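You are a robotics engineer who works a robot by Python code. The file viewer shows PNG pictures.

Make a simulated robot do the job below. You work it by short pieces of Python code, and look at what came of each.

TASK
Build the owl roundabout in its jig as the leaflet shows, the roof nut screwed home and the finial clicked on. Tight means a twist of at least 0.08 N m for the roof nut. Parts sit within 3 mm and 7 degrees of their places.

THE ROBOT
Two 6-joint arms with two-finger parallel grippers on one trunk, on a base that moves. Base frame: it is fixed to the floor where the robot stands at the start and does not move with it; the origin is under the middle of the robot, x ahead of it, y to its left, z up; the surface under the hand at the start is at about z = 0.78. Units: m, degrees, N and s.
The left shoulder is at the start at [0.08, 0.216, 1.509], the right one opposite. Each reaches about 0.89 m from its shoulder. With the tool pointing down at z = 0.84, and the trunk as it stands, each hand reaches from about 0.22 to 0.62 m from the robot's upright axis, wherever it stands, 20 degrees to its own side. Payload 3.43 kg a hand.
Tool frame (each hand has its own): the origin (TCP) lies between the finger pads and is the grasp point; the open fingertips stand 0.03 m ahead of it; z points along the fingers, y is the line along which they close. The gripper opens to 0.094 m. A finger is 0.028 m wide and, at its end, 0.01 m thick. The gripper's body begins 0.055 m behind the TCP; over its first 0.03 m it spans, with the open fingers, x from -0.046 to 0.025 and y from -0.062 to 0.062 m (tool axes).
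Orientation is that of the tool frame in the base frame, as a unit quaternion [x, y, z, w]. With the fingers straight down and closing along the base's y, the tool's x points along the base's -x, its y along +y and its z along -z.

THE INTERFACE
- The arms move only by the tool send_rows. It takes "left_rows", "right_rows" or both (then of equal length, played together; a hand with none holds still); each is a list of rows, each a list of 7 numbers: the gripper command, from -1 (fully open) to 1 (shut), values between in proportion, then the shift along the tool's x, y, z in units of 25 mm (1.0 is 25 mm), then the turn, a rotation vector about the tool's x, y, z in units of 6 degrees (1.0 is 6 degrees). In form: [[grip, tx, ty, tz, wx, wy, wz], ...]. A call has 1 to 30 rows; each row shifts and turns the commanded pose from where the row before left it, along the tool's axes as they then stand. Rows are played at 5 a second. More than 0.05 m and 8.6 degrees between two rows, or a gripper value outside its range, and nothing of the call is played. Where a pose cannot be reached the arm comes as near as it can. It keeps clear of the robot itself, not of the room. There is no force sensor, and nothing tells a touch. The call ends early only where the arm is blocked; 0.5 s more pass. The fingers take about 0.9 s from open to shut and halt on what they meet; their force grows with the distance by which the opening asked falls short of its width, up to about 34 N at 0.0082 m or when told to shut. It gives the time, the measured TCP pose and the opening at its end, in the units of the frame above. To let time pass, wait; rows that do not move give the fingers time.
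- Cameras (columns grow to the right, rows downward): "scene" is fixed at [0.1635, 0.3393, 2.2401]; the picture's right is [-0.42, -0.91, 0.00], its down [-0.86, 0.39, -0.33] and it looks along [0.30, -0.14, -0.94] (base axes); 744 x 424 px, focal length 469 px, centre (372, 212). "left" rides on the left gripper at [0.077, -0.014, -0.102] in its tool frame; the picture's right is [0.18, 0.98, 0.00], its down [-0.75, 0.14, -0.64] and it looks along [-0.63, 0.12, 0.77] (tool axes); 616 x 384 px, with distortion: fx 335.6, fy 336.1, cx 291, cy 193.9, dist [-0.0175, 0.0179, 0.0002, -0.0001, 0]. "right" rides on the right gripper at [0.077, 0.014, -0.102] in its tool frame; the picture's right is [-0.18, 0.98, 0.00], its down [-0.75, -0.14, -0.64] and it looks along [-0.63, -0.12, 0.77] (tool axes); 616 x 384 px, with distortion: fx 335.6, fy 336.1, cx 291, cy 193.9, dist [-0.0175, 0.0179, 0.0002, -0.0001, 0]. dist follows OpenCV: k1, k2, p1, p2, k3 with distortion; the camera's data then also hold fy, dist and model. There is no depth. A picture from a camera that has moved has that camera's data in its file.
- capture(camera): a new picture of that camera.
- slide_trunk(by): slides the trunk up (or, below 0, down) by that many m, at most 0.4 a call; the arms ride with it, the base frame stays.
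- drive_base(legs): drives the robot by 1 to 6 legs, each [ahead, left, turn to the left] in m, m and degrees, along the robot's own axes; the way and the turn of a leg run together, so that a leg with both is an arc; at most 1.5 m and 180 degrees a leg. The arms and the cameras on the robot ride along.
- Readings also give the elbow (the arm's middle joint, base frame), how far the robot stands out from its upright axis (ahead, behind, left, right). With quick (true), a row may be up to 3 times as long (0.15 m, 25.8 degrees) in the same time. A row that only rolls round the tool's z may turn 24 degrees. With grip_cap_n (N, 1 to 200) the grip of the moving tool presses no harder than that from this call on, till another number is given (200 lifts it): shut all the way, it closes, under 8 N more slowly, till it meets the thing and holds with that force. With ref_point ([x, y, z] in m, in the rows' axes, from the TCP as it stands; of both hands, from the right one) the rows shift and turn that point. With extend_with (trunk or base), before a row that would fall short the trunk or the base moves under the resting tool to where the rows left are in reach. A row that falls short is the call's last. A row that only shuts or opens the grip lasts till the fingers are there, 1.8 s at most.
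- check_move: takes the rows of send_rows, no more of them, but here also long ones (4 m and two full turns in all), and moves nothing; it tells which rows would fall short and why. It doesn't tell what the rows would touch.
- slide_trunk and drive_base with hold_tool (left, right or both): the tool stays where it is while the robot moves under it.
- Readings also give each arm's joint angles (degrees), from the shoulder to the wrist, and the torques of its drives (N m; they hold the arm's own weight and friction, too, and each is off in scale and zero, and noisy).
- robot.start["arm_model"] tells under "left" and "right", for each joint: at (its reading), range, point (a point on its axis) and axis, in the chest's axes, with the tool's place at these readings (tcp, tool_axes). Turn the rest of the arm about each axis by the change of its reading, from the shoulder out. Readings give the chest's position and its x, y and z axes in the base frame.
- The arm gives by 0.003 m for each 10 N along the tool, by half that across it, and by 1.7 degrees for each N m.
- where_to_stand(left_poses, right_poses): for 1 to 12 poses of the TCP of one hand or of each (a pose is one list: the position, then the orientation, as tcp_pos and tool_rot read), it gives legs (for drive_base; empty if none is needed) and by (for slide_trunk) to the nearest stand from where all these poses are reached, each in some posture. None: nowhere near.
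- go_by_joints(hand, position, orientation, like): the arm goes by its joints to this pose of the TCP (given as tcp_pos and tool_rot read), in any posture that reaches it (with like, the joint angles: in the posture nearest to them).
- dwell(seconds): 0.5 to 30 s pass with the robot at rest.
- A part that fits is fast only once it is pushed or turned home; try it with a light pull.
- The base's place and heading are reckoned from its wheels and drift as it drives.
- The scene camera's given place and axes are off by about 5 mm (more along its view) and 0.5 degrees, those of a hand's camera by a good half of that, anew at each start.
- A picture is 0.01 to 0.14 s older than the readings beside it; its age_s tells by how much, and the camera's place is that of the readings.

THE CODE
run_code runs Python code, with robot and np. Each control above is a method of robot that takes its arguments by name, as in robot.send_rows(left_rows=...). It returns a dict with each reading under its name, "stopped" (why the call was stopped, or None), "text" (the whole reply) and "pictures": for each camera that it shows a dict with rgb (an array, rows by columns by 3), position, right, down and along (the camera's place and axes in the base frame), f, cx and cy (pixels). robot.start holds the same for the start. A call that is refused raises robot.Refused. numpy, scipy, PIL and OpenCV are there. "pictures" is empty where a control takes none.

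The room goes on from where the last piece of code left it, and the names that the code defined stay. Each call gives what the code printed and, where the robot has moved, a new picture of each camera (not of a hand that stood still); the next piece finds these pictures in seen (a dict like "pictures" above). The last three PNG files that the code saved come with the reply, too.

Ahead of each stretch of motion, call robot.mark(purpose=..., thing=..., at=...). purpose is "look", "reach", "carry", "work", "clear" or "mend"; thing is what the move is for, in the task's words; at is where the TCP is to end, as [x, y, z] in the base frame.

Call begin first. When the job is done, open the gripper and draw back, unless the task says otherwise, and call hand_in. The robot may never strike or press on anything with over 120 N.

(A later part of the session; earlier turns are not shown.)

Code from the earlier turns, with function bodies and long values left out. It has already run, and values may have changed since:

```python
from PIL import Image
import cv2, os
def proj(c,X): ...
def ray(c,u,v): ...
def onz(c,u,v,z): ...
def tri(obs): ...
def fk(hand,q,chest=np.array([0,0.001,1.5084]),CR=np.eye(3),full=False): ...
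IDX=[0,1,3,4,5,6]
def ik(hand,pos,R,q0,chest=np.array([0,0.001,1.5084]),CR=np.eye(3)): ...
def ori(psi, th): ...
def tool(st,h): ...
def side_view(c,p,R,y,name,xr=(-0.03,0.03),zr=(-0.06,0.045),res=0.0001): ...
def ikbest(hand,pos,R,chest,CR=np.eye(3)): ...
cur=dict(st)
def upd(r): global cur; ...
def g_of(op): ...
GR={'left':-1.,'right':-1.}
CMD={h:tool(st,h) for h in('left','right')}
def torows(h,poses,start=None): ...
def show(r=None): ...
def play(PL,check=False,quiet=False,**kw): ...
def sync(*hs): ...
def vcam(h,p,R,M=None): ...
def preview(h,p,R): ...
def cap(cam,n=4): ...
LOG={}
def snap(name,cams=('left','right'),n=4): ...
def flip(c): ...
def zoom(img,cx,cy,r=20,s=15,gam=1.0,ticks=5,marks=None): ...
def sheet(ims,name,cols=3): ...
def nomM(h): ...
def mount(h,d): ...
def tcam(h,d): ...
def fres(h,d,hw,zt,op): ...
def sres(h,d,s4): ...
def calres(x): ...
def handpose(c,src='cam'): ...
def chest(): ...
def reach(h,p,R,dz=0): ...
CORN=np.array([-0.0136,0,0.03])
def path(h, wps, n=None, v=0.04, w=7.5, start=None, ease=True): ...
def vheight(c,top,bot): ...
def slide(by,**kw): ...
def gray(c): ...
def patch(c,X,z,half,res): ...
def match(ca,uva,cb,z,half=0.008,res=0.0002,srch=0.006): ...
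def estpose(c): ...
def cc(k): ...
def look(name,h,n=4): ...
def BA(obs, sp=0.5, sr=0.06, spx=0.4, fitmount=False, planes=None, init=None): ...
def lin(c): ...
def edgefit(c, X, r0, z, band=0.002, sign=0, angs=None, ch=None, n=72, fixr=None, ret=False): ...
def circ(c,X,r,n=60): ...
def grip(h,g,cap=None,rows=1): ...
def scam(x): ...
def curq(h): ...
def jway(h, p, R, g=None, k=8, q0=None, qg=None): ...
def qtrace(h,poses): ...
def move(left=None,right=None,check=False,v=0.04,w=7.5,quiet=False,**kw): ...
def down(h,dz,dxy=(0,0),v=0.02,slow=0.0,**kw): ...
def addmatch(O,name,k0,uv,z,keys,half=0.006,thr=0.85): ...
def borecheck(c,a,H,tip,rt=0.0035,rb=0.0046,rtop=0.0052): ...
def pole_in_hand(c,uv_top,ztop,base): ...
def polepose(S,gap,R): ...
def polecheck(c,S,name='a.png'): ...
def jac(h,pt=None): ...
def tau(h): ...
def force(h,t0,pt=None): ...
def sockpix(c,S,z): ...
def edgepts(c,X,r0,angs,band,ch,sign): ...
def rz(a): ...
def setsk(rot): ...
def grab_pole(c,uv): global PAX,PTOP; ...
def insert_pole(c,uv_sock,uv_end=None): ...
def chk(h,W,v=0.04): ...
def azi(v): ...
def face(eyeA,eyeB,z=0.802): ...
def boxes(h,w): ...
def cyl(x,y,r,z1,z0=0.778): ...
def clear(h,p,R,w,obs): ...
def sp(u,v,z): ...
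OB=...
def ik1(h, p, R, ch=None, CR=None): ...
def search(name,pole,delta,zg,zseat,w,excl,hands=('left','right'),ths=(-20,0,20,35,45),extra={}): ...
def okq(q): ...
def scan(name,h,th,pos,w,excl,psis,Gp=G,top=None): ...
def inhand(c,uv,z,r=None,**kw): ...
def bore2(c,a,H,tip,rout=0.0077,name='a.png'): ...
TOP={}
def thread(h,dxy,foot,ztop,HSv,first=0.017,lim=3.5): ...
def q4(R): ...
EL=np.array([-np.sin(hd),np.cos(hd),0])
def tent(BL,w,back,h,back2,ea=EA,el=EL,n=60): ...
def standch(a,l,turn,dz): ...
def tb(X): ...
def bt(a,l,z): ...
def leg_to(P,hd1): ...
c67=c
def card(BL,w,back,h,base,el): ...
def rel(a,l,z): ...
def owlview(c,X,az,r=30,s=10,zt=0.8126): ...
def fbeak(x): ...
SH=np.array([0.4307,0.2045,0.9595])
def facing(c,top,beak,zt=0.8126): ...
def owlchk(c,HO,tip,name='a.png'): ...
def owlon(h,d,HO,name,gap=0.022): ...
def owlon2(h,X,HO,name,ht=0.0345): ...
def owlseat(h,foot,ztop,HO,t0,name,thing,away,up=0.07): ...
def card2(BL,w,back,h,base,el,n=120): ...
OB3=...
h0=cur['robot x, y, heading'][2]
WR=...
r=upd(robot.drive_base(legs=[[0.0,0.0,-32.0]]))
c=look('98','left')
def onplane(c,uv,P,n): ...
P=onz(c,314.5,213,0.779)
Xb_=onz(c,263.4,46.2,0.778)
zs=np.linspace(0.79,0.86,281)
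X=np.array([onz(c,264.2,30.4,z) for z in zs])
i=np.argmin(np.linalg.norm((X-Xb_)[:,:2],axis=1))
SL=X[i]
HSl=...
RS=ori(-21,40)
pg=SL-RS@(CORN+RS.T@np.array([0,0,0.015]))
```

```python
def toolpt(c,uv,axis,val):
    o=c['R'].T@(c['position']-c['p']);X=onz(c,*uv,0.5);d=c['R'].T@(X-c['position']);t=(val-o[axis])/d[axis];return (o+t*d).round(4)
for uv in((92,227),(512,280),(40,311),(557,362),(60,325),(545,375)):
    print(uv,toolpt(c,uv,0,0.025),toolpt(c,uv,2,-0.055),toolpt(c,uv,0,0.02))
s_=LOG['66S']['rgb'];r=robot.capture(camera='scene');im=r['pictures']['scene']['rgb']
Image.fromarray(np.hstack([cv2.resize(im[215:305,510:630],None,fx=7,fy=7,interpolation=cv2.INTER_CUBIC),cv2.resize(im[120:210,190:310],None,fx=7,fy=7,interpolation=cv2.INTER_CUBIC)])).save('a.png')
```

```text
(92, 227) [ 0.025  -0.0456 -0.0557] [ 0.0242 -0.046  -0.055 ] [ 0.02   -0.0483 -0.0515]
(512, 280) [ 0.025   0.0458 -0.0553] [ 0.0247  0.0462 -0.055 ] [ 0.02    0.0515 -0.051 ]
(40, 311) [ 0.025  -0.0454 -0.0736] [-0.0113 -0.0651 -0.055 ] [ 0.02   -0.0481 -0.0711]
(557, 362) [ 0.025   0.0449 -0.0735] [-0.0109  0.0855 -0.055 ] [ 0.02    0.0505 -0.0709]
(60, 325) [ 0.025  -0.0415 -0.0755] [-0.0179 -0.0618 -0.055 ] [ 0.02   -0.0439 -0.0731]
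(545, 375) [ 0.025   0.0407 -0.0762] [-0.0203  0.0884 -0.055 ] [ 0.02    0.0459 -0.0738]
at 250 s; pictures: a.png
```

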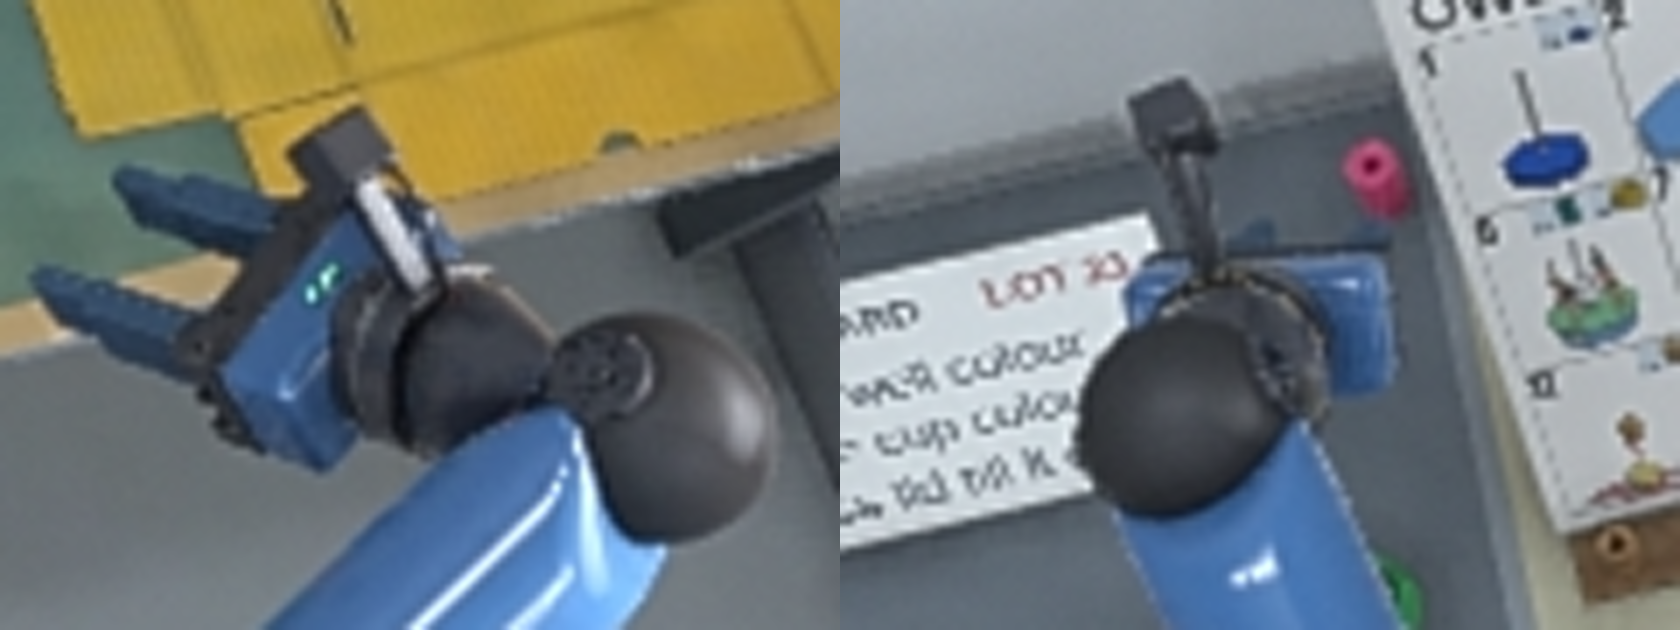

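```python
def boxes(h,w):
    B=[(-.0145,.0145,s*w/2,s*(w/2+.010),.007,.031) for s in(1,-1)]+[(-.018,.018,s*w/2,s*(w/2+.015),-.055,.007) for s in(1,-1)]
    y=max(0.052,w/2+0.015)
    B+=[(-.046,.025,-y,y,-.085,-.055),(-.046,.032,-.05,.05,-.14,-.085),(.02,.085,-.03,.03,-.14,-.108),(-.045,.045,-.045,.045,-.25,-.14)]
    return np.array([[min(b[0],b[1]),min(b[2],b[3]),b[4],max(b[0],b[1]),max(b[2],b[3]),b[5]] for b in B])
OB3['sleeve']=cyl(SL[0],SL[1],0.0123,SL[2])
RS=ori(-23,40);HSl=CORN+RS.T@np.array([0,0,0.015]);pg=SL-RS@HSl
p0=CMD['left'][0]+[0,0,-0.13];R0=CMD['left'][1]
WS=[(bt(0.745,0.185,0.915),RS,g_of(0.040)),(bt(0.79,0.178,0.885),RS),(bt(0.825,0.163,0.862),RS),(pg+[0,0,0.012],RS),(pg,RS)]
print(list(OB3))
for p,R,g in path('left',WS,v=0.012,start=(p0,R0)): print(tb(p),[clear('left',p,R,0.04,{k:v})[0] for k,v in OB3.items()])
```

```text
['card', 'leaf', 'wall', 'cup', 'sleeve']
[0.692 0.165 0.911] [87, 19, 146, 76, 139]
[0.703 0.169 0.912] [78, 21, 147, 83, 131]
[0.714 0.173 0.913] [69, 26, 147, 90, 124]
[0.725 0.177 0.914] [60, 27, 148, 97, 118]
[0.736 0.182 0.914] [51, 32, 138, 105, 113]
[0.746 0.185 0.914] [44, 37, 127, 106, 106]
[0.756 0.183 0.908] [40, 37, 117, 103, 94]
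[0.765 0.182 0.901] [38, 31, 108, 100, 83]
[0.775 0.18  0.895] [34, 23, 98, 98, 72]
[0.785 0.179 0.889] [32, 20, 89, 98, 61]
[0.794 0.176 0.882] [33, 19, 79, 100, 50]
[0.803 0.172 0.876] [34, 17, 70, 102, 40]
[0.812 0.169 0.87 ] [28, 16, 61, 105, 30]
[0.821 0.165 0.864] [25, 14, 52, 99, 21]
[0.83  0.161 0.857] [23, 12, 44, 92, 12]
[0.837 0.158 0.849] [23, 10, 36, 84, 8]
[0.841 0.156 0.84 ] [23, 10, 32, 74, 9]
[0.841 0.156 0.834] [23, 10, 32, 68, 9]
at 250 s; pictures: none, as the robot has not moved
```

```python
RS=ori(-27,40);HSl=CORN+RS.T@np.array([0,0,0.015]);pg=SL-RS@HSl
print([clear('left',pg,RS,0.04,{k:v})[0] for k,v in OB3.items()],[clear('left',p0+[0,0,s],R0,0.04,{'l':OB3['leaf']})[0] for s in(0,0.03,0.06,0.09,0.12)])
slide(-0.13)
move(left=[(bt(0.745,0.185,0.915),RS,g_of(0.040)),(bt(0.795,0.177,0.882),RS,g_of(0.040),0.02)],quiet=True)
c=look('99','left')
u=proj(c,SL)[0]
sheet([zoom(c,*u,40,10,gam=0.8,marks=[circ(c,SL,0.0123),circ(c,np.r_[SL[:2],0.778],0.0123)])],'a.png',1)
```

```text
[17, 16, 31, 68, 8] [19, 31, 45, 60, 75]
left tcp [0.8088 0.4011 0.9109] err mm [-0.4 -1.3  0.1] deg [-0.   -0.07  0.03] open 0.0353 q [43.5, 7.3, 0.0, 102.9, 15.2, -73.1, 157.1] tau [1.31, 11.74, -1.06, 6.34, 0.37, 1.03, -0.24]
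right tcp [ 0.237  -0.1523  0.9163] err mm [-0.  -0.7 -0.3] deg [ 0.11 -0.04  0.13] open 0.0417 q [28.6, 2.5, 0.0, 109.0, 44.8, -108.8, 101.5] tau [-1.39, 8.72, -0.51, 6.84, 0.76, 0.28, -0.15]
t 252.1 stopped None chest [0.0873, 0.3499, 1.3484] base [0.0896, 0.3496, -43.2]
99L est-cmd mm [-1.7  1.1  1.4] cam/tcp/fk [array([ 1.2, -0.1, -0.8]), array([-0.4, -0.1, -0.3]), array([-0.8,  0.2,  1. ])]
at 254 s; pictures: scene, right, left, a.png
```

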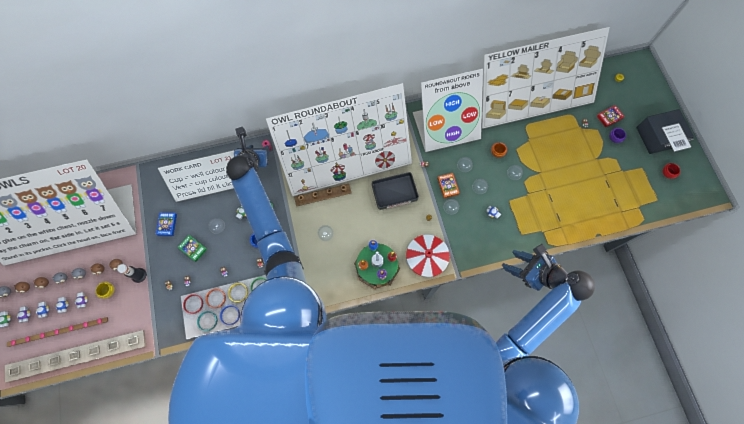

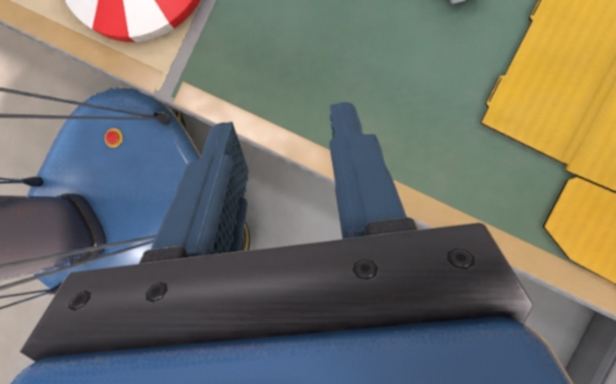

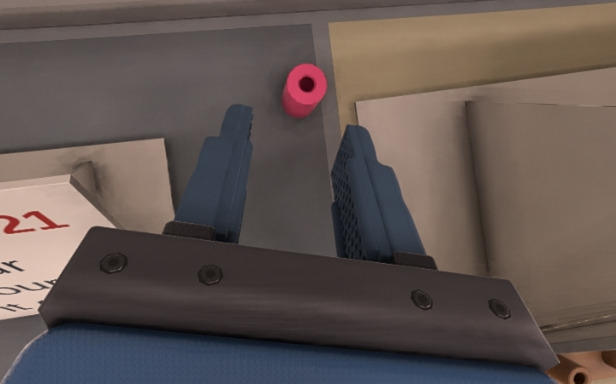

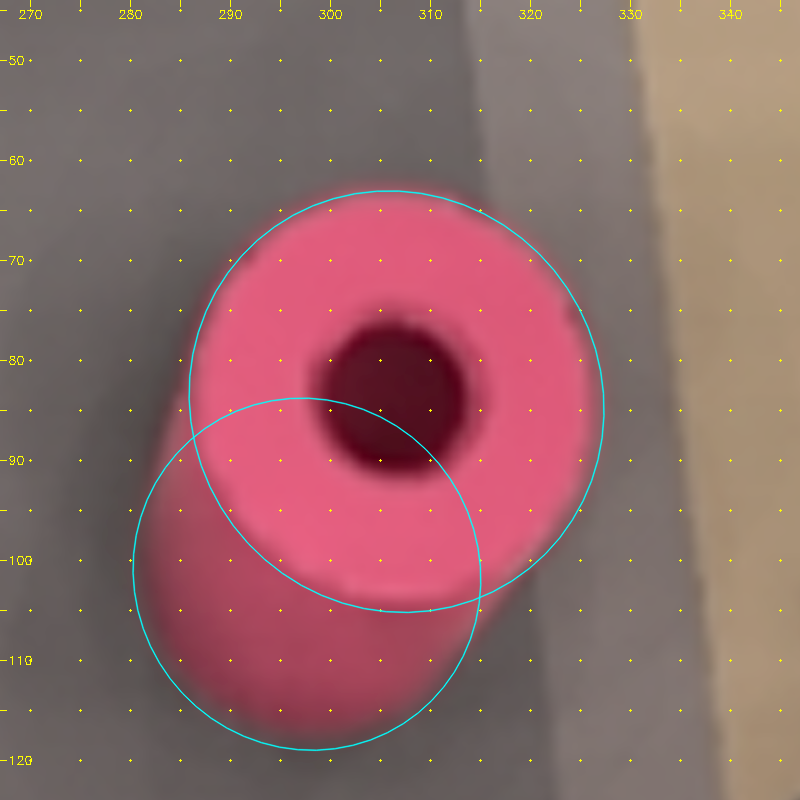

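```python
SL=onz(c,306.4,83.6,0.8175);pg=SL-RS@HSl
move(left=[(bt(0.826,0.163,0.860),RS,GR['left'],0.014),(pg+[0,0,0.010],RS,GR['left'],0.01),(pg,RS,GR['left'],0.007)],quiet=True)
c=look('100','left')
u=proj(c,SL)[0];print(c['p']+c['R']@HSl,SL)
sheet([zoom(c,*u,40,10,gam=0.8,marks=[circ(c,SL,0.012),proj(c,np.r_[(c['p']+c['R']@HSl)[:2],SL[2]])])],'a.png',1)
```

```text
100L est-cmd mm [-0.1 -0.4 -1.6] cam/tcp/fk [array([ 0.3, -0.6,  0.6]), array([ 0.4,  0.6, -0.7]), array([-0.7, -0. ,  0.2])]
[0.9678 0.3644 0.8159] [0.968  0.3649 0.8175]
at 256 s; pictures: scene, left, a.png
```

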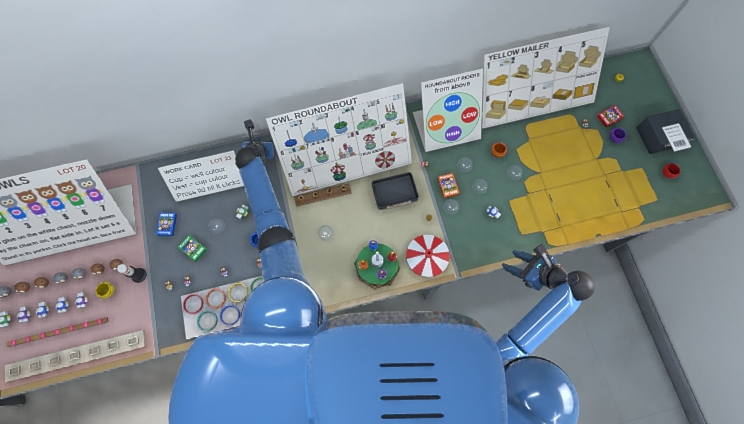

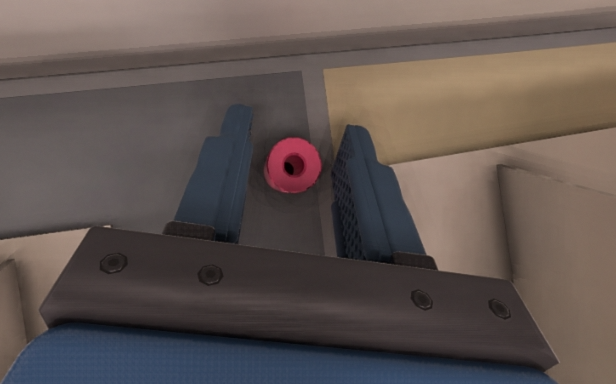

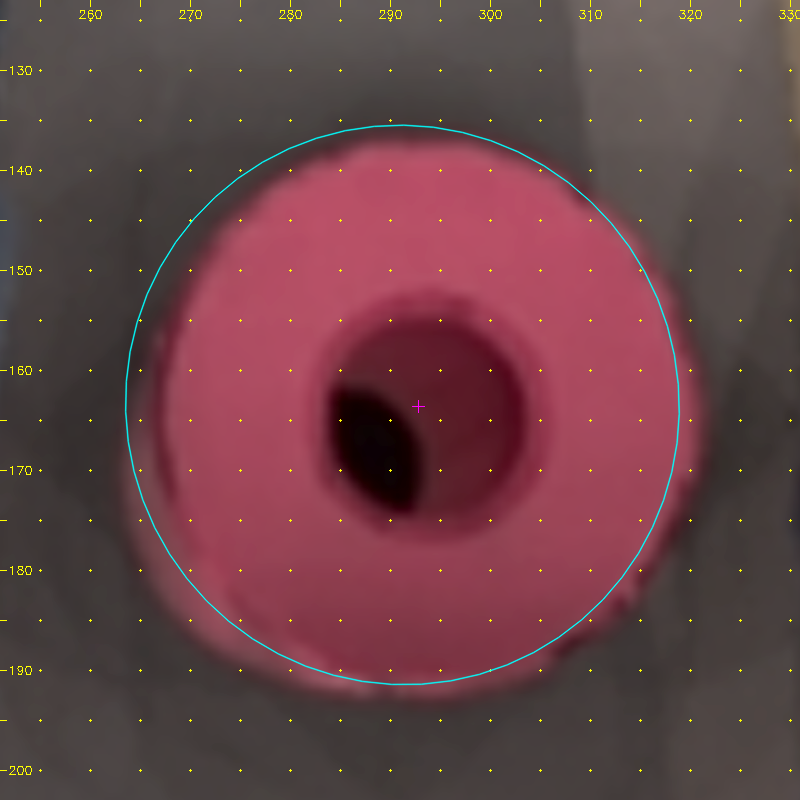

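```python
grip('left',1,cap=12)
c=look('101','left')
u=proj(c,SL)[0]
sheet([zoom(c,*u,40,10,gam=0.7,marks=[circ(c,np.r_[(c['p']+c['R']@HSl)[:2],SL[2]],0.0052)])],'a.png',1)
print(c['p']+c['R']@HSl,proj(c,np.r_[(c['p']+c['R']@HSl)[:2],SL[2]]))
```

```text
left tcp [0.9611 0.3686 0.832 ] err mm [ 1.1  0.1 -0.6] deg [-0.09  0.02 -0.11] open 0.0231 q [41.0, 36.1, 0.0, 44.7, 22.4, -46.0, 144.6] tau [1.09, 20.87, -0.82, 6.29, 0.27, 0.77, -0.19]
right tcp [ 0.237  -0.1532  0.9167] err mm [-0.  -1.6  0.1] deg [ 0.11 -0.04  0.13] open 0.0417 q [28.6, 2.5, 0.0, 108.9, 44.8, -108.7, 101.4] tau [-1.43, 9.22, -0.51, 6.62, 0.75, 0.19, 0.02]
t 258.3 stopped None chest [0.0873, 0.3498, 1.3483] base [0.0896, 0.3496, -43.2]
101L est-cmd mm [1.  0.4 0.2] cam/tcp/fk [array([ 0.7, -0.2,  0.6]), array([ 0.1, -0.3, -0.8]), array([-0.8,  0.6,  0.2])]
[0.9688 0.3648 0.8161] [[292.787  163.6167]]
at 258 s; pictures: scene, left, a.png
```

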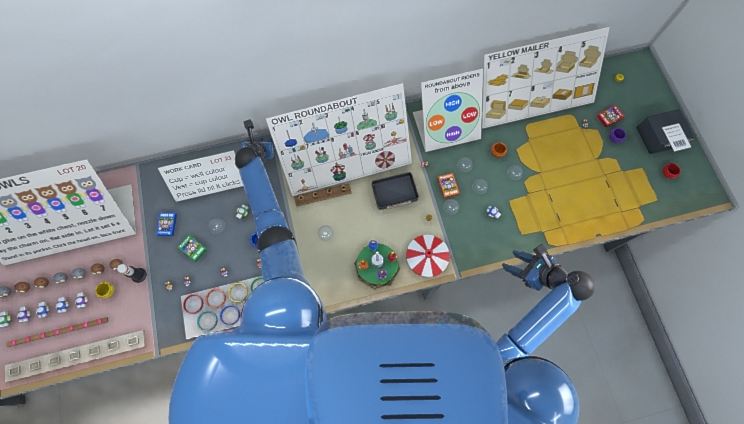

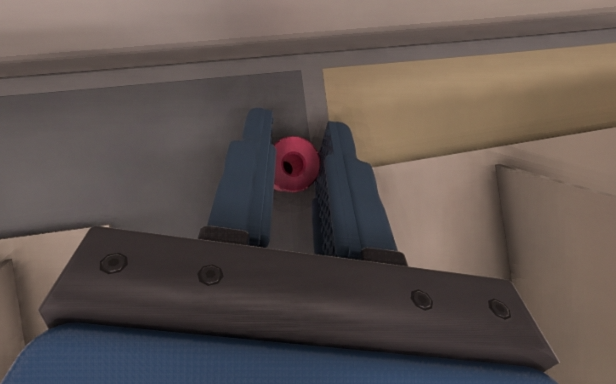

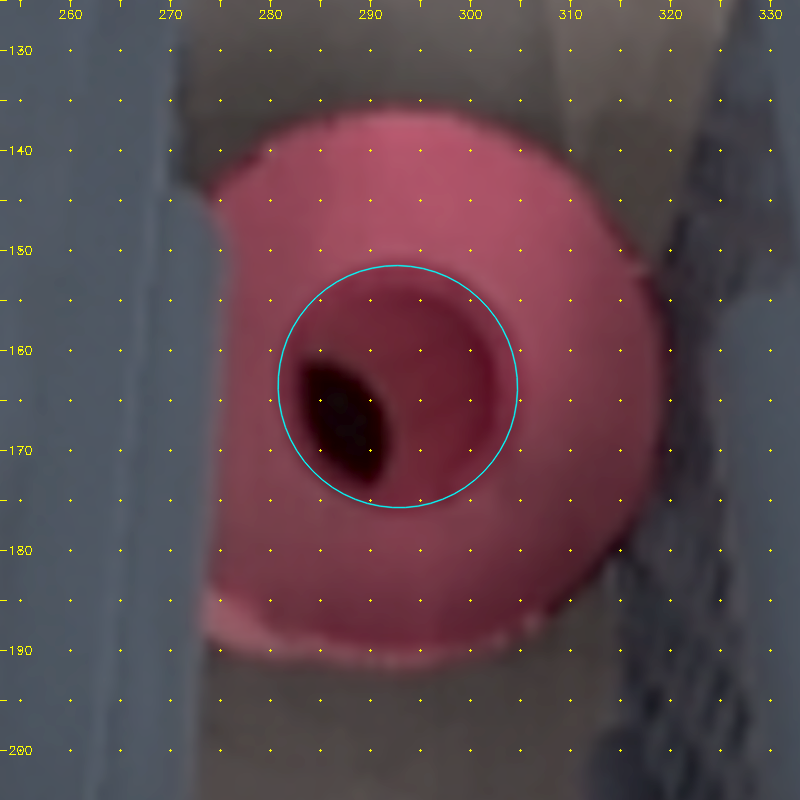

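```python
HSl=inhand(c,(292.5,163.6),0.8175);HSH=0.0395
p,R=CMD['left']
robot.mark(purpose='carry',thing='pink sleeve',at=list(np.r_[SH[:2],0.918]-ori(-130,40)@HSl))
move(left=[(p+[0,0,0.01],R,1,0.01),(bt(0.826,0.163,0.860),R,1,0.014),(bt(0.795,0.177,0.882),R,1,0.02),(bt(0.745,0.187,0.912),R,1,0.03),(bt(0.66,0.20,0.915),R)],quiet=True)
slide(0.155)
for ps in(-100,-115,-130,-145):
    R=ori(ps,40)
    print(ps,[None if q is None else q[IDX].round().tolist() for q in(ik1('left',np.r_[SH[:2],z]-R@HSl,R) for z in(1.03,1.005,0.917))])
RO=np.array([0.390,0.045,0.835])
for ps in(30,50,70):
    for th in(35,):
        R=ori(ps,th);R2_=ori(ps+20,th);H=CORN+R.T@np.array([0,0,0.008])
        print(ps,[None if q is None else q[IDX].round().tolist() for q in(ik1('right',RO-R@H,R),ik1('right',np.r_[SH[:2],1.04]-R2_@H,R2_),ik1('right',np.r_[SH[:2],0.95]-R2_@H,R2_))])
```

```text
in hand [-0.003  -0.0001  0.0174]
left tcp [0.7894 0.4421 1.0682] err mm [ 0.2 -1.2 -1.8] deg [-0.   -0.04  0.07] open 0.0231 q [51.0, 5.5, 0.0, 105.5, 22.3, -77.5, 147.0] tau [0.68, 11.97, -0.91, 6.75, 0.43, 0.8, -0.13]
right tcp [ 0.2381 -0.1539  1.0708] err mm [ 1.1 -2.3 -0.8] deg [ 0.11 -0.04  0.13] open 0.0417 q [28.7, 2.5, 0.0, 108.9, 44.8, -108.8, 101.4] tau [-0.69, 9.01, -0.8, 6.9, 0.78, 0.21, -0.1]
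t 263.2 stopped None chest [0.0877, 0.3494, 1.5029] base [0.0896, 0.3496, -43.2]
-100 [[9.0, -25.0, 130.0, 36.0, -86.0, 117.0], [9.0, -26.0, 125.0, 36.0, -83.0, 115.0], [9.0, -25.0, 109.0, 39.0, -70.0, 105.0]]
-115 [[12.0, -19.0, 126.0, 40.0, -98.0, 105.0], [12.0, -20.0, 121.0, 40.0, -95.0, 102.0], [12.0, -19.0, 105.0, 40.0, -83.0, 92.0]]
-130 [[12.0, -13.0, 121.0, 42.0, -109.0, 95.0], [12.0, -14.0, 117.0, 41.0, -105.0, 92.0], [12.0, -13.0, 101.0, 40.0, -93.0, 82.0]]
-145 [None, [10.0, -8.0, 112.0, 41.0, -114.0, 82.0], [10.0, -8.0, 96.0, 38.0, -102.0, 72.0]]
30 [[-15.0, -2.0, 78.0, 34.0, -61.0, 109.0], [-39.0, 2.0, 111.0, 28.0, -91.0, 131.0], [-39.0, -0.0, 97.0, 29.0, -77.0, 124.0]]
50 [[-12.0, 5.0, 70.0, 36.0, -73.0, 89.0], [-36.0, 8.0, 104.0, 35.0, -101.0, 113.0], [-36.0, 6.0, 90.0, 34.0, -88.0, 104.0]]
70 [[-12.0, 13.0, 60.0, 35.0, -82.0, 71.0], [-36.0, 14.0, 95.0, 37.0, -110.0, 96.0], [-36.0, 13.0, 81.0, 35.0, -97.0, 86.0]]
at 263 s; pictures: scene, right, left
```

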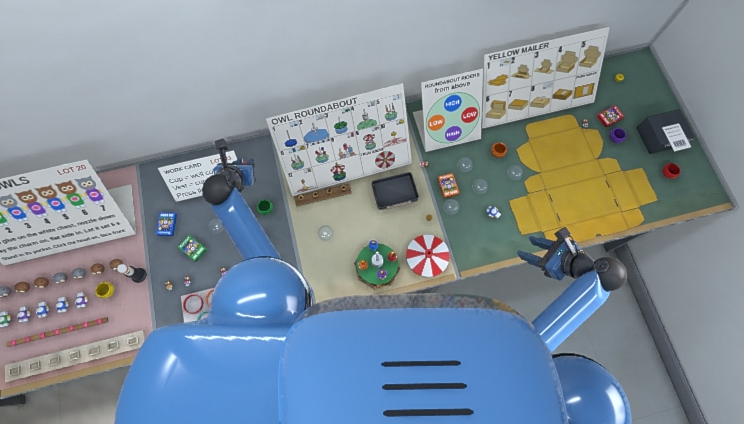

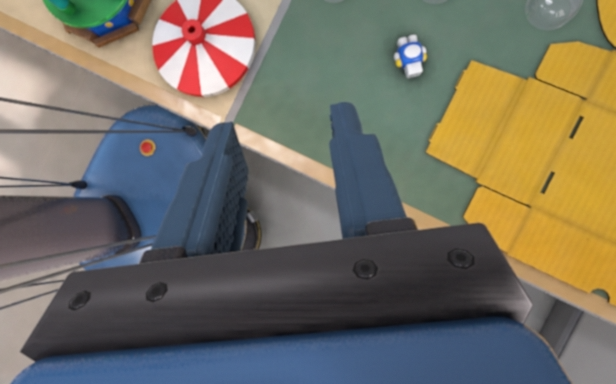

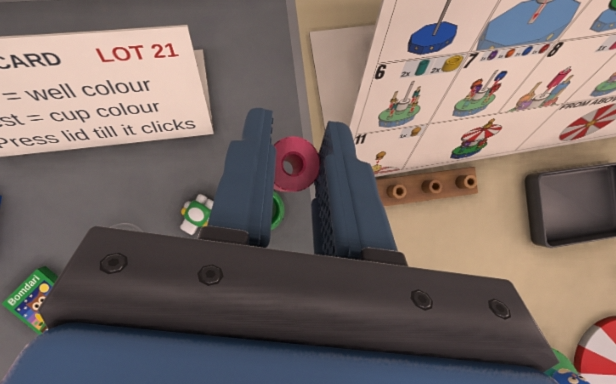

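```python
Rs=ori(-125,40)
dirv=np.array([np.cos(np.radians(-125)),np.sin(np.radians(-125)),0])
pf=np.r_[SH[:2],0.9595+HSH+0.006]-Rs@HSl
W=[(np.array([0.66,0.36,1.05]),ori(-70,40)),(np.array([0.53,0.30,1.04]),ori(-110,40)),(pf-0.035*dirv+[0,0,0.008],Rs,1,0.03)]
print(robot.check_move(left_rows=torows('left',path('left',W+[(pf,Rs),(pf-[0,0,0.09],Rs)],w=8.2)))['text'])
move(left=W,w=8.2,quiet=True)
c=look('102','left')
u=proj(c,SH)[0];print(u)
sheet([zoom(c,*u,20,18,gam=0.8,marks=[proj(c,SH),circ(c,SH,0.003)]),zoom(c,292,164,40,9,gam=0.7,marks=[circ(c,c['p']+c['R']@HSl,0.0052)])],'a.png',2)
```

```text
every row is in reach
102L est-cmd mm [-3.  -1.6 -5.9] cam/tcp/fk [array([-0.1, -0.2,  0.2]), array([ 0.4, -0.1, -0.3]), array([-0.2,  0.3,  0.2])]
[288.8142 113.8314]
at 267 s; pictures: scene, left, a.png
```

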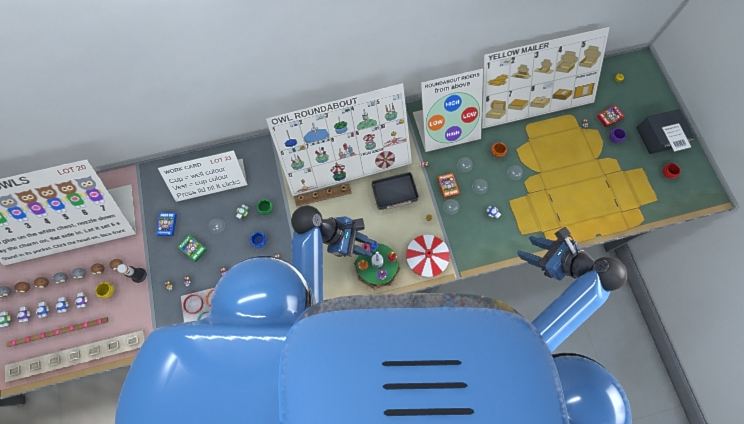

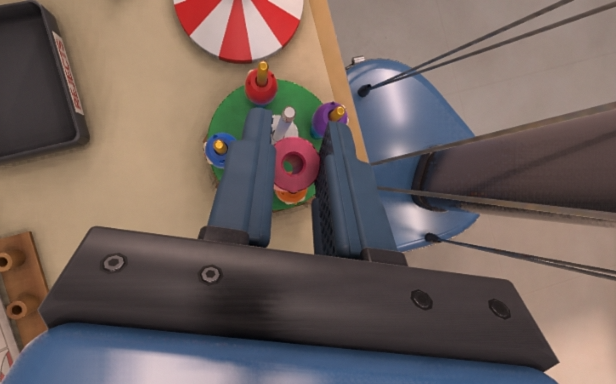

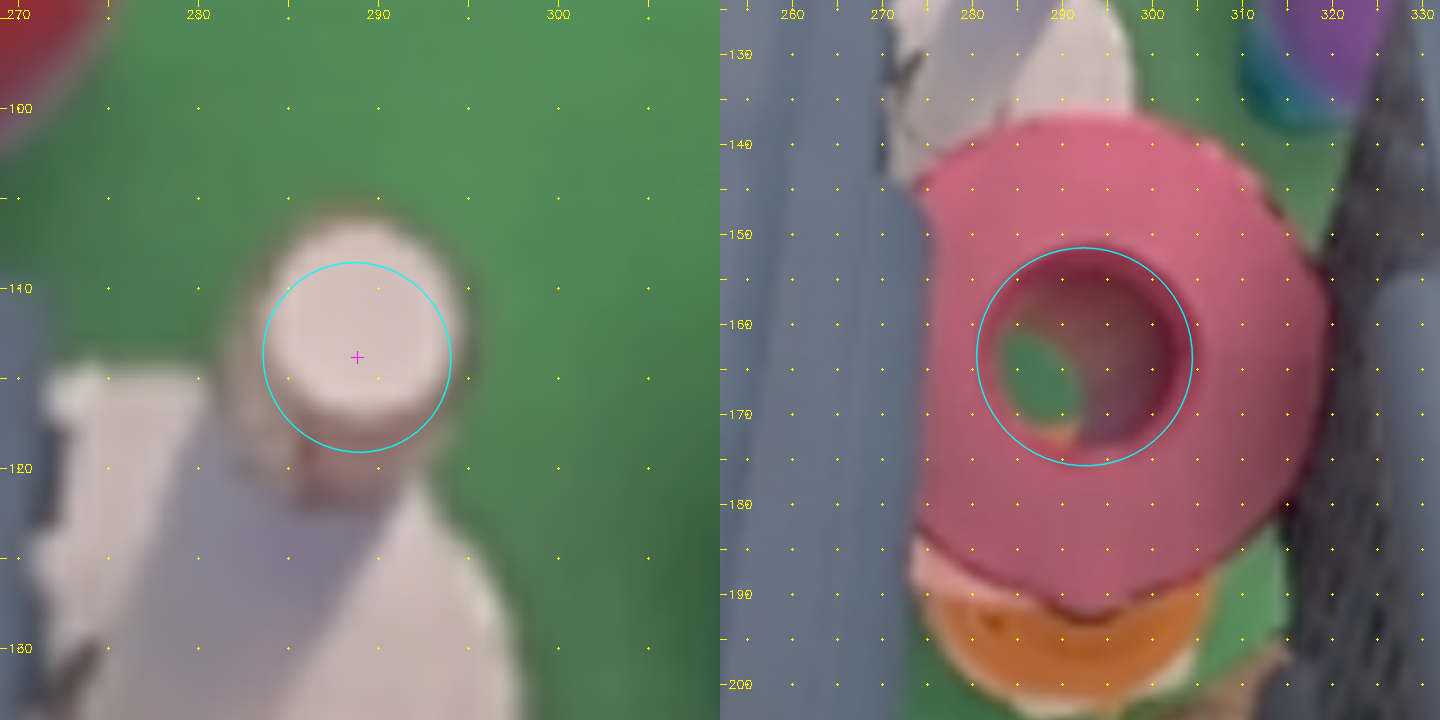

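```python
c102=c
SH=onz(c,289.1,111.6,0.9595);print(SH)
pf=np.r_[SH[:2],0.9595+HSH+0.005]-Rs@HSl
move(left=[(pf+[0,0,0.002]-0.008*dirv,Rs,1,0.014),(pf,Rs,1,0.005)],quiet=True)
c=look('103','left');a=c['p']+c['R']@HSl;print(a)
u=proj(c,a)[0]-[3,0]
sheet([zoom(c,*u,22,18,gam=0.6,marks=[circ(c,a,0.0052),circ(c,a-[0,0,HSH-0.001],0.0045),circ(c,np.r_[a[:2],SH[2]],0.003)]),zoom(c,*u,22,18,gam=0.6,marks=[circ(c,SH,0.003)])],'a.png',2)
```

```text
[0.43   0.2034 0.9595]
103L est-cmd mm [1.8 0.1 2.5] cam/tcp/fk [array([ 0.2, -0.1, -0.2]), array([0.8, 0.3, 0.4]), array([-1.1, -0.1, -0.2])]
[0.4317 0.2036 1.0065]
at 268 s; pictures: scene, left, a.png
```

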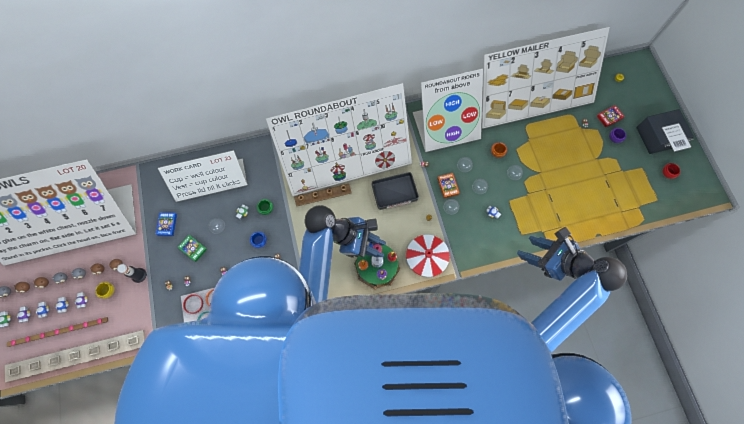

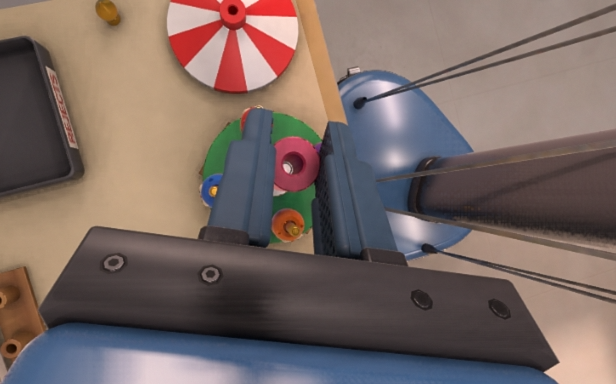

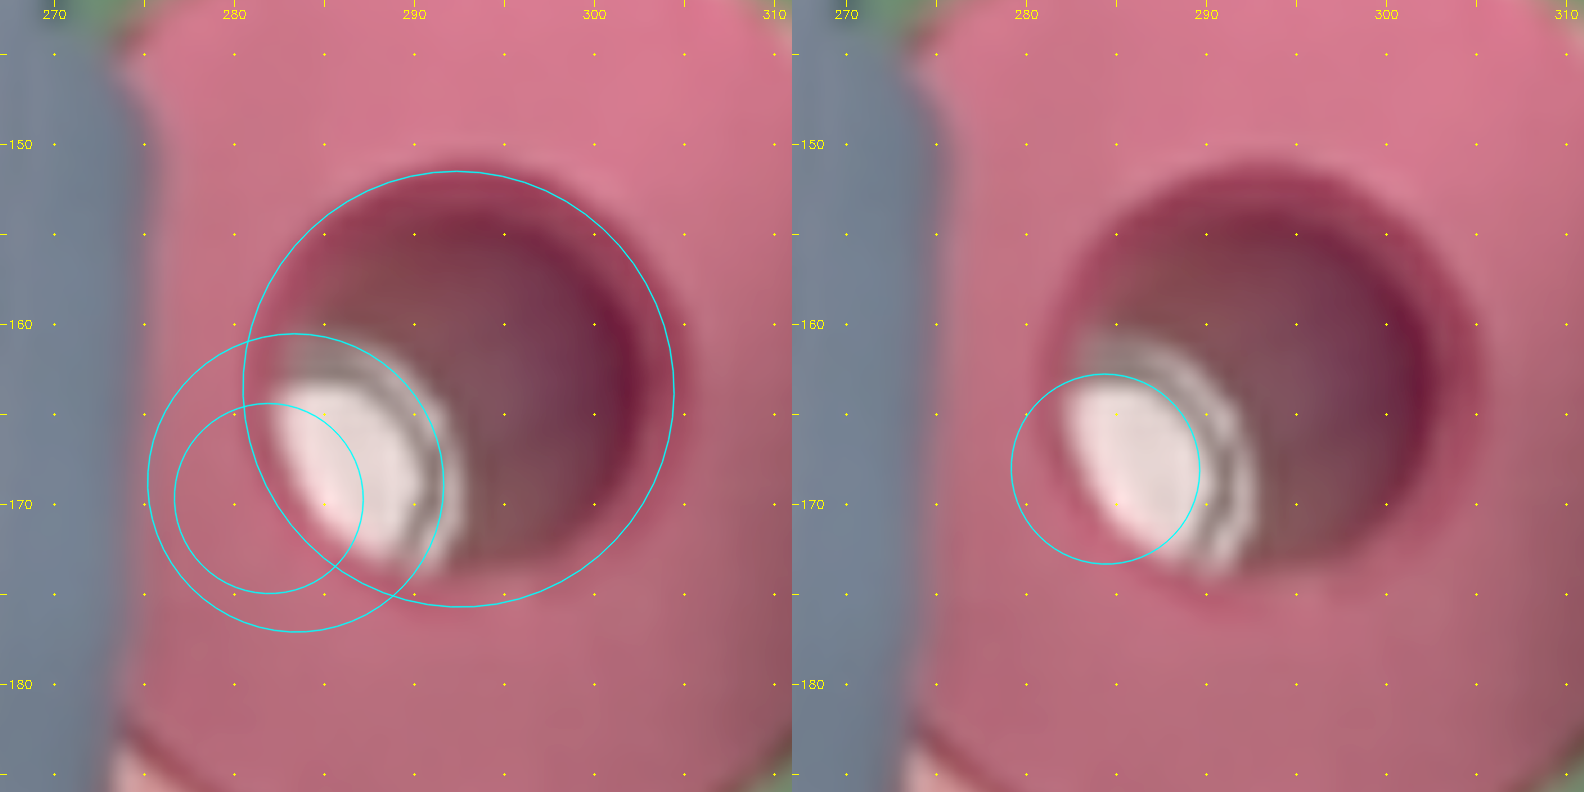

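```python
d=(SH-a)[:2]*0.8
p,R=CMD['left'];t0=tau('left')
move(left=[(p+np.r_[d,-0.004],R,1,0.003),(p+np.r_[d,-0.024],R,1,0.004)],quiet=True)
c=look('104','left');a=c['p']+c['R']@HSl;print(a,force('left',t0,a))
u=proj(c,a)[0]
sheet([zoom(c,*u,40,10,gam=0.6,marks=[circ(c,a,0.0052),circ(c,SH,0.003)])],'a.png',1)
```

```text
104L est-cmd mm [ 0.6  0.8 -0.1] cam/tcp/fk [array([ 0.8, -0.2,  0.3]), array([-0.3, -0.1,  0.1]), array([-0.5,  0.3, -0.4])]
[0.4309 0.2042 0.9824] ('hand pushes with', array([1. , 0.9, 0.4]), 'z only', np.float64(-0.4))
at 270 s; pictures: scene, left, a.png
```

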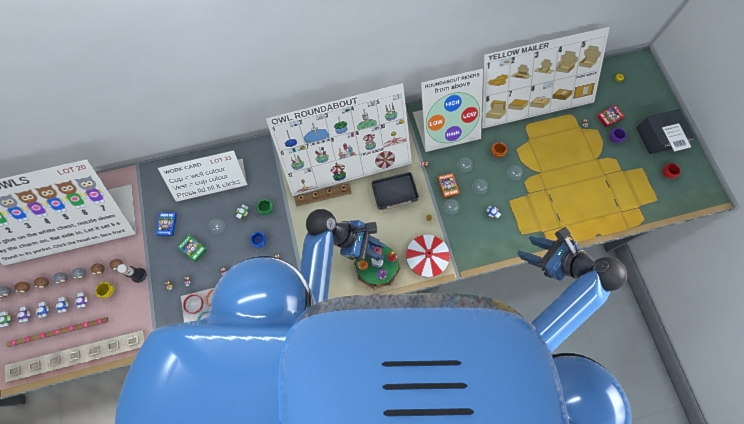

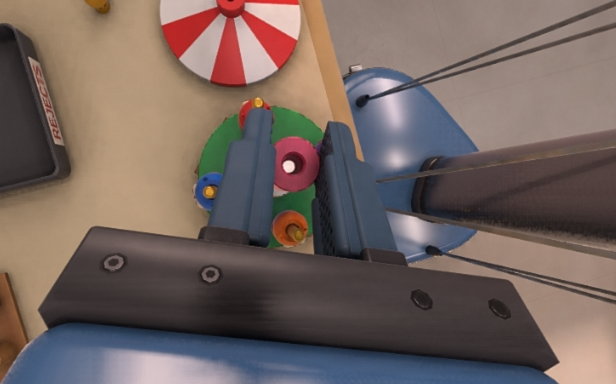

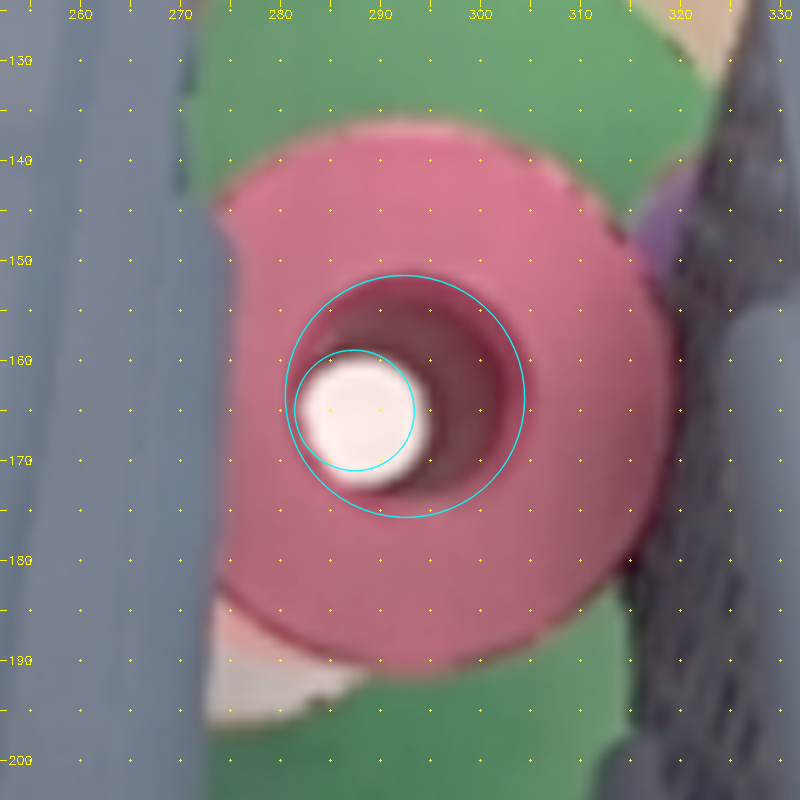

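```python
p,R=CMD['left']
pe=np.r_[SH[:2]+[0.0003,0.0003],0.917]-R@HSl
print(clear('left',pe,R,0.034,{k:v for k,v in OB.items() if k not in('shaft',)}))
move(left=[(pe+[0,0,0.008],R,1,0.013),(pe,R,1,0.005)],quiet=True)
c=look('105','left');a=c['p']+c['R']@HSl;print(a,force('left',t0,a))
Image.fromarray(c['rgb'][40:280,150:430]).resize((840,720),Image.BICUBIC).save('b.png')
```

```text
(8, 'poleF')
105L est-cmd mm [ 0.  -1.   0.4] cam/tcp/fk [array([ 0.3, -1.2, -0.2]), array([ 0.1,  0.8, -0.1]), array([-0.3,  0.3,  0.3])]
[0.4304 0.2028 0.9174] ('hand pushes with', array([-1.1, -0.9, -0.8]), 'z only', np.float64(-0.0))
at 272 s; pictures: scene, left, b.png
```

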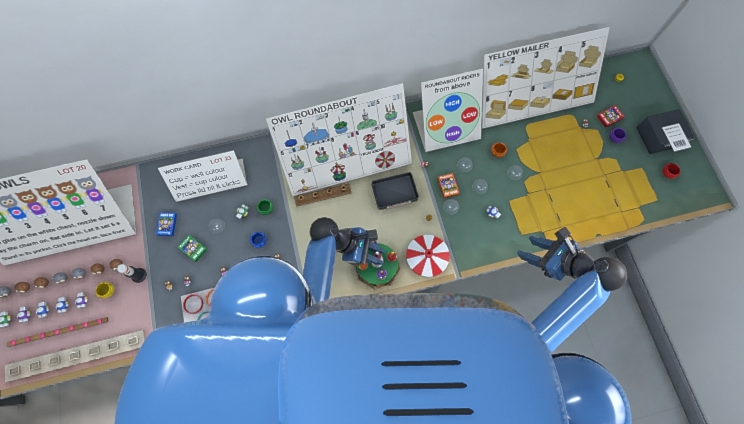

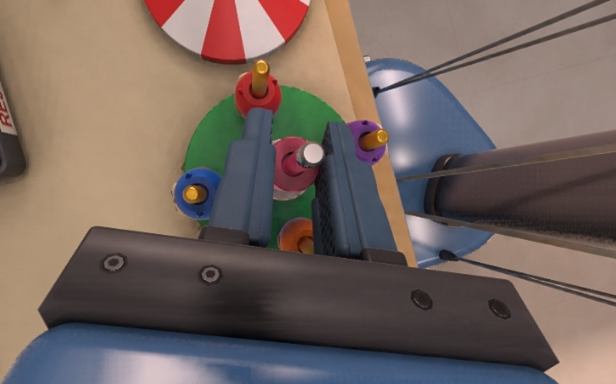

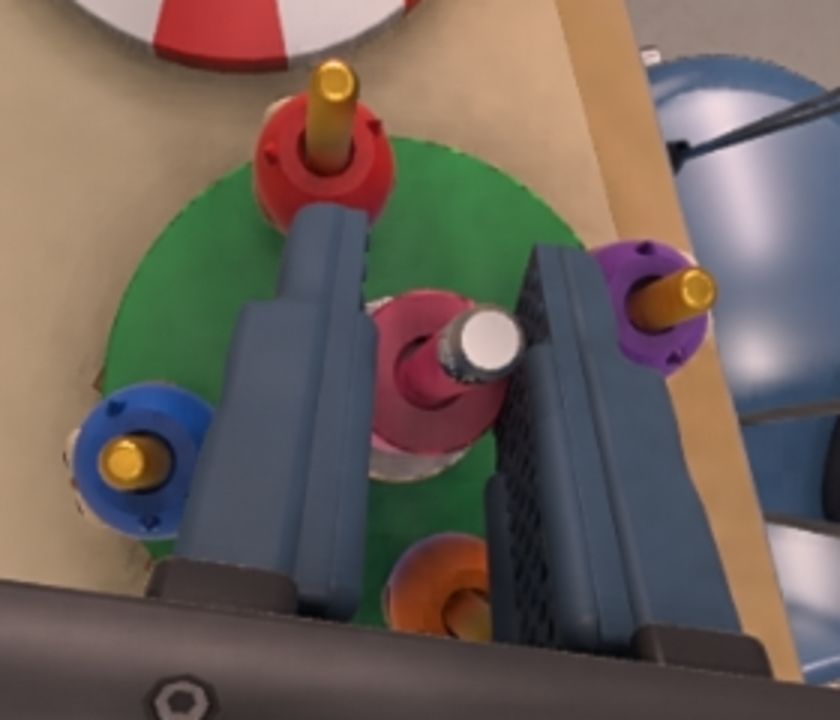

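```python
p,R=CMD['left']
robot.mark(purpose='clear',thing='pink sleeve',at=list(p-0.07*dirv+[0,0,0.08]))
grip('left',g_of(0.031))
move(left=[(p+[0,0,0.025]-0.003*dirv,R,GR['left'],0.014),(p+[0,0,0.075]-0.055*dirv,R,GR['left'],0.03)],quiet=True)
c=look('106','left');c106=c
Image.fromarray(c['rgb'][0:260,150:430]).resize((1120,1040),Image.BICUBIC).save('b.png')
ims=[]
for k in('69R','86R','88uR','89R'):
    ck=cc(k);u=proj(ck,RO-[0,0,0.005])[0];print(k,u)
    if k!='89R': ims.append(zoom(ck,*u,30,10,gam=1.2))
sheet(ims,'a.png',3)
```

```text
left tcp [0.4357 0.2106 0.9324] err mm [ 0.3  0.6 -0.3] deg [-0.06  0.01 -0.12] open 0.0312 q [11.7, -15.1, 0.0, 102.0, 39.9, -90.2, 85.3] tau [1.26, 3.58, -0.81, 6.19, 0.99, -0.2, -0.21]
right tcp [ 0.2379 -0.1538  1.0711] err mm [ 0.9 -2.2 -0.5] deg [ 0.11 -0.04  0.13] open 0.0417 q [28.7, 2.4, 0.0, 109.0, 44.8, -108.8, 101.4] tau [-1.44, 9.33, -0.88, 6.86, 0.77, 0.24, -0.1]
t 272.7 stopped None chest [0.0875, 0.3494, 1.5029] base [0.0896, 0.3496, -43.2]
106L est-cmd mm [ 0.6  0.  -0.3] cam/tcp/fk [array([ 0.5, -1.1, -0.2]), array([-0.5,  0.7, -0.2]), array([-0. ,  0.4,  0.4])]
Traceback (most recent call last):
  File "code163", line 9, in <module>
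    ck=cc(k);u=proj(ck,RO-[0,0,0.005])[0];print(k,u)
  File "code18", line 6, in cc
    c=LOG[k] if isinstance(k,str) else k
      ~~~^^^
KeyError: '69R'
at 274 s; pictures: scene, left, b.png
```

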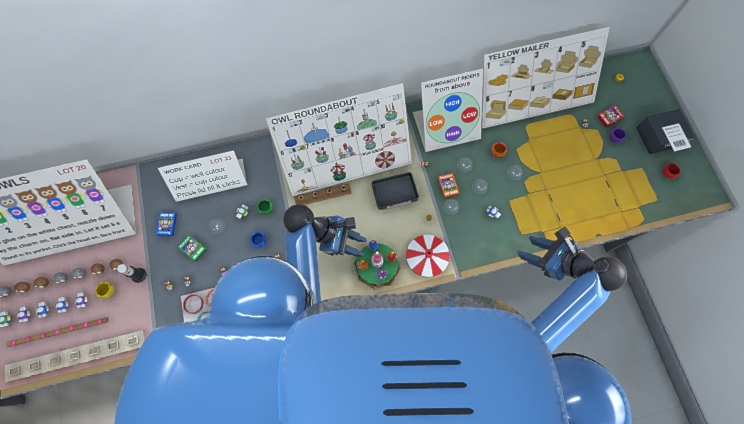

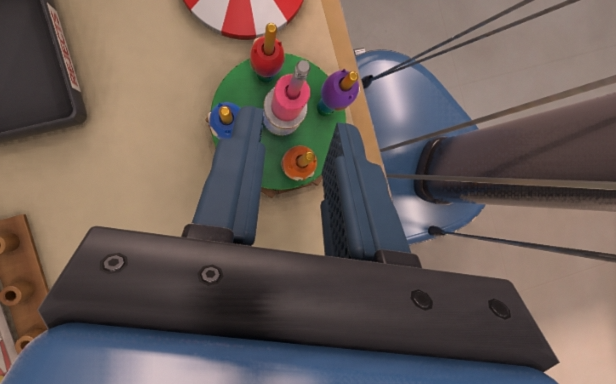

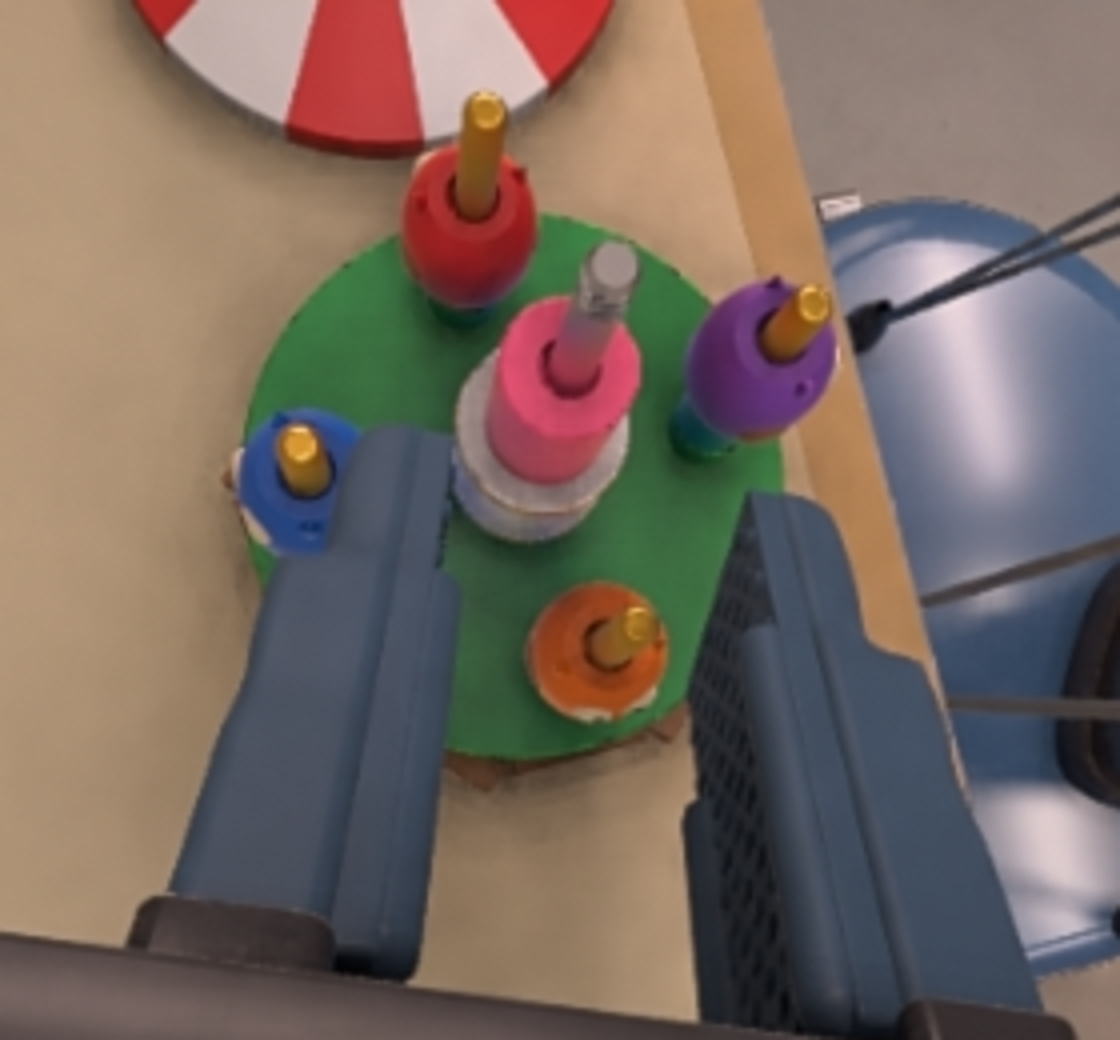

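```python
ims=[]
for k in('86R','88uR','80L'):
    ck=cc(k);u=proj(ck,RO-[0,0,0.012])[0];print(k,u)
    ims.append(zoom(ck,*u,32,10,gam=1.2))
for k in('98R','103L','104L'):
    ck=cc(k);u=proj(ck,RO-[0,0,0.012])[0];print(k,u)
    ims.append(zoom(ck,*u,32,10,gam=1.2))
sheet(ims,'a.png',3)
zz=dict(R=0.8765,N=0.8955,F=0.8955,L=0.8765)
sheet([zoom(c106,*proj(c106,np.r_[TOP[k][:2],zz[k]])[0],24,10,gam=0.8) for k in 'RNFL'],'b.png',4)
```

```text
86R [ 98.7097 111.3595]
88uR [107.0791 128.3611]
80L [211.0265 162.8697]
98R [180.8077  17.2531]
103L [232.5728   9.3252]
104L [229.912   -4.2101]
at 274 s; pictures: a.png, b.png
```

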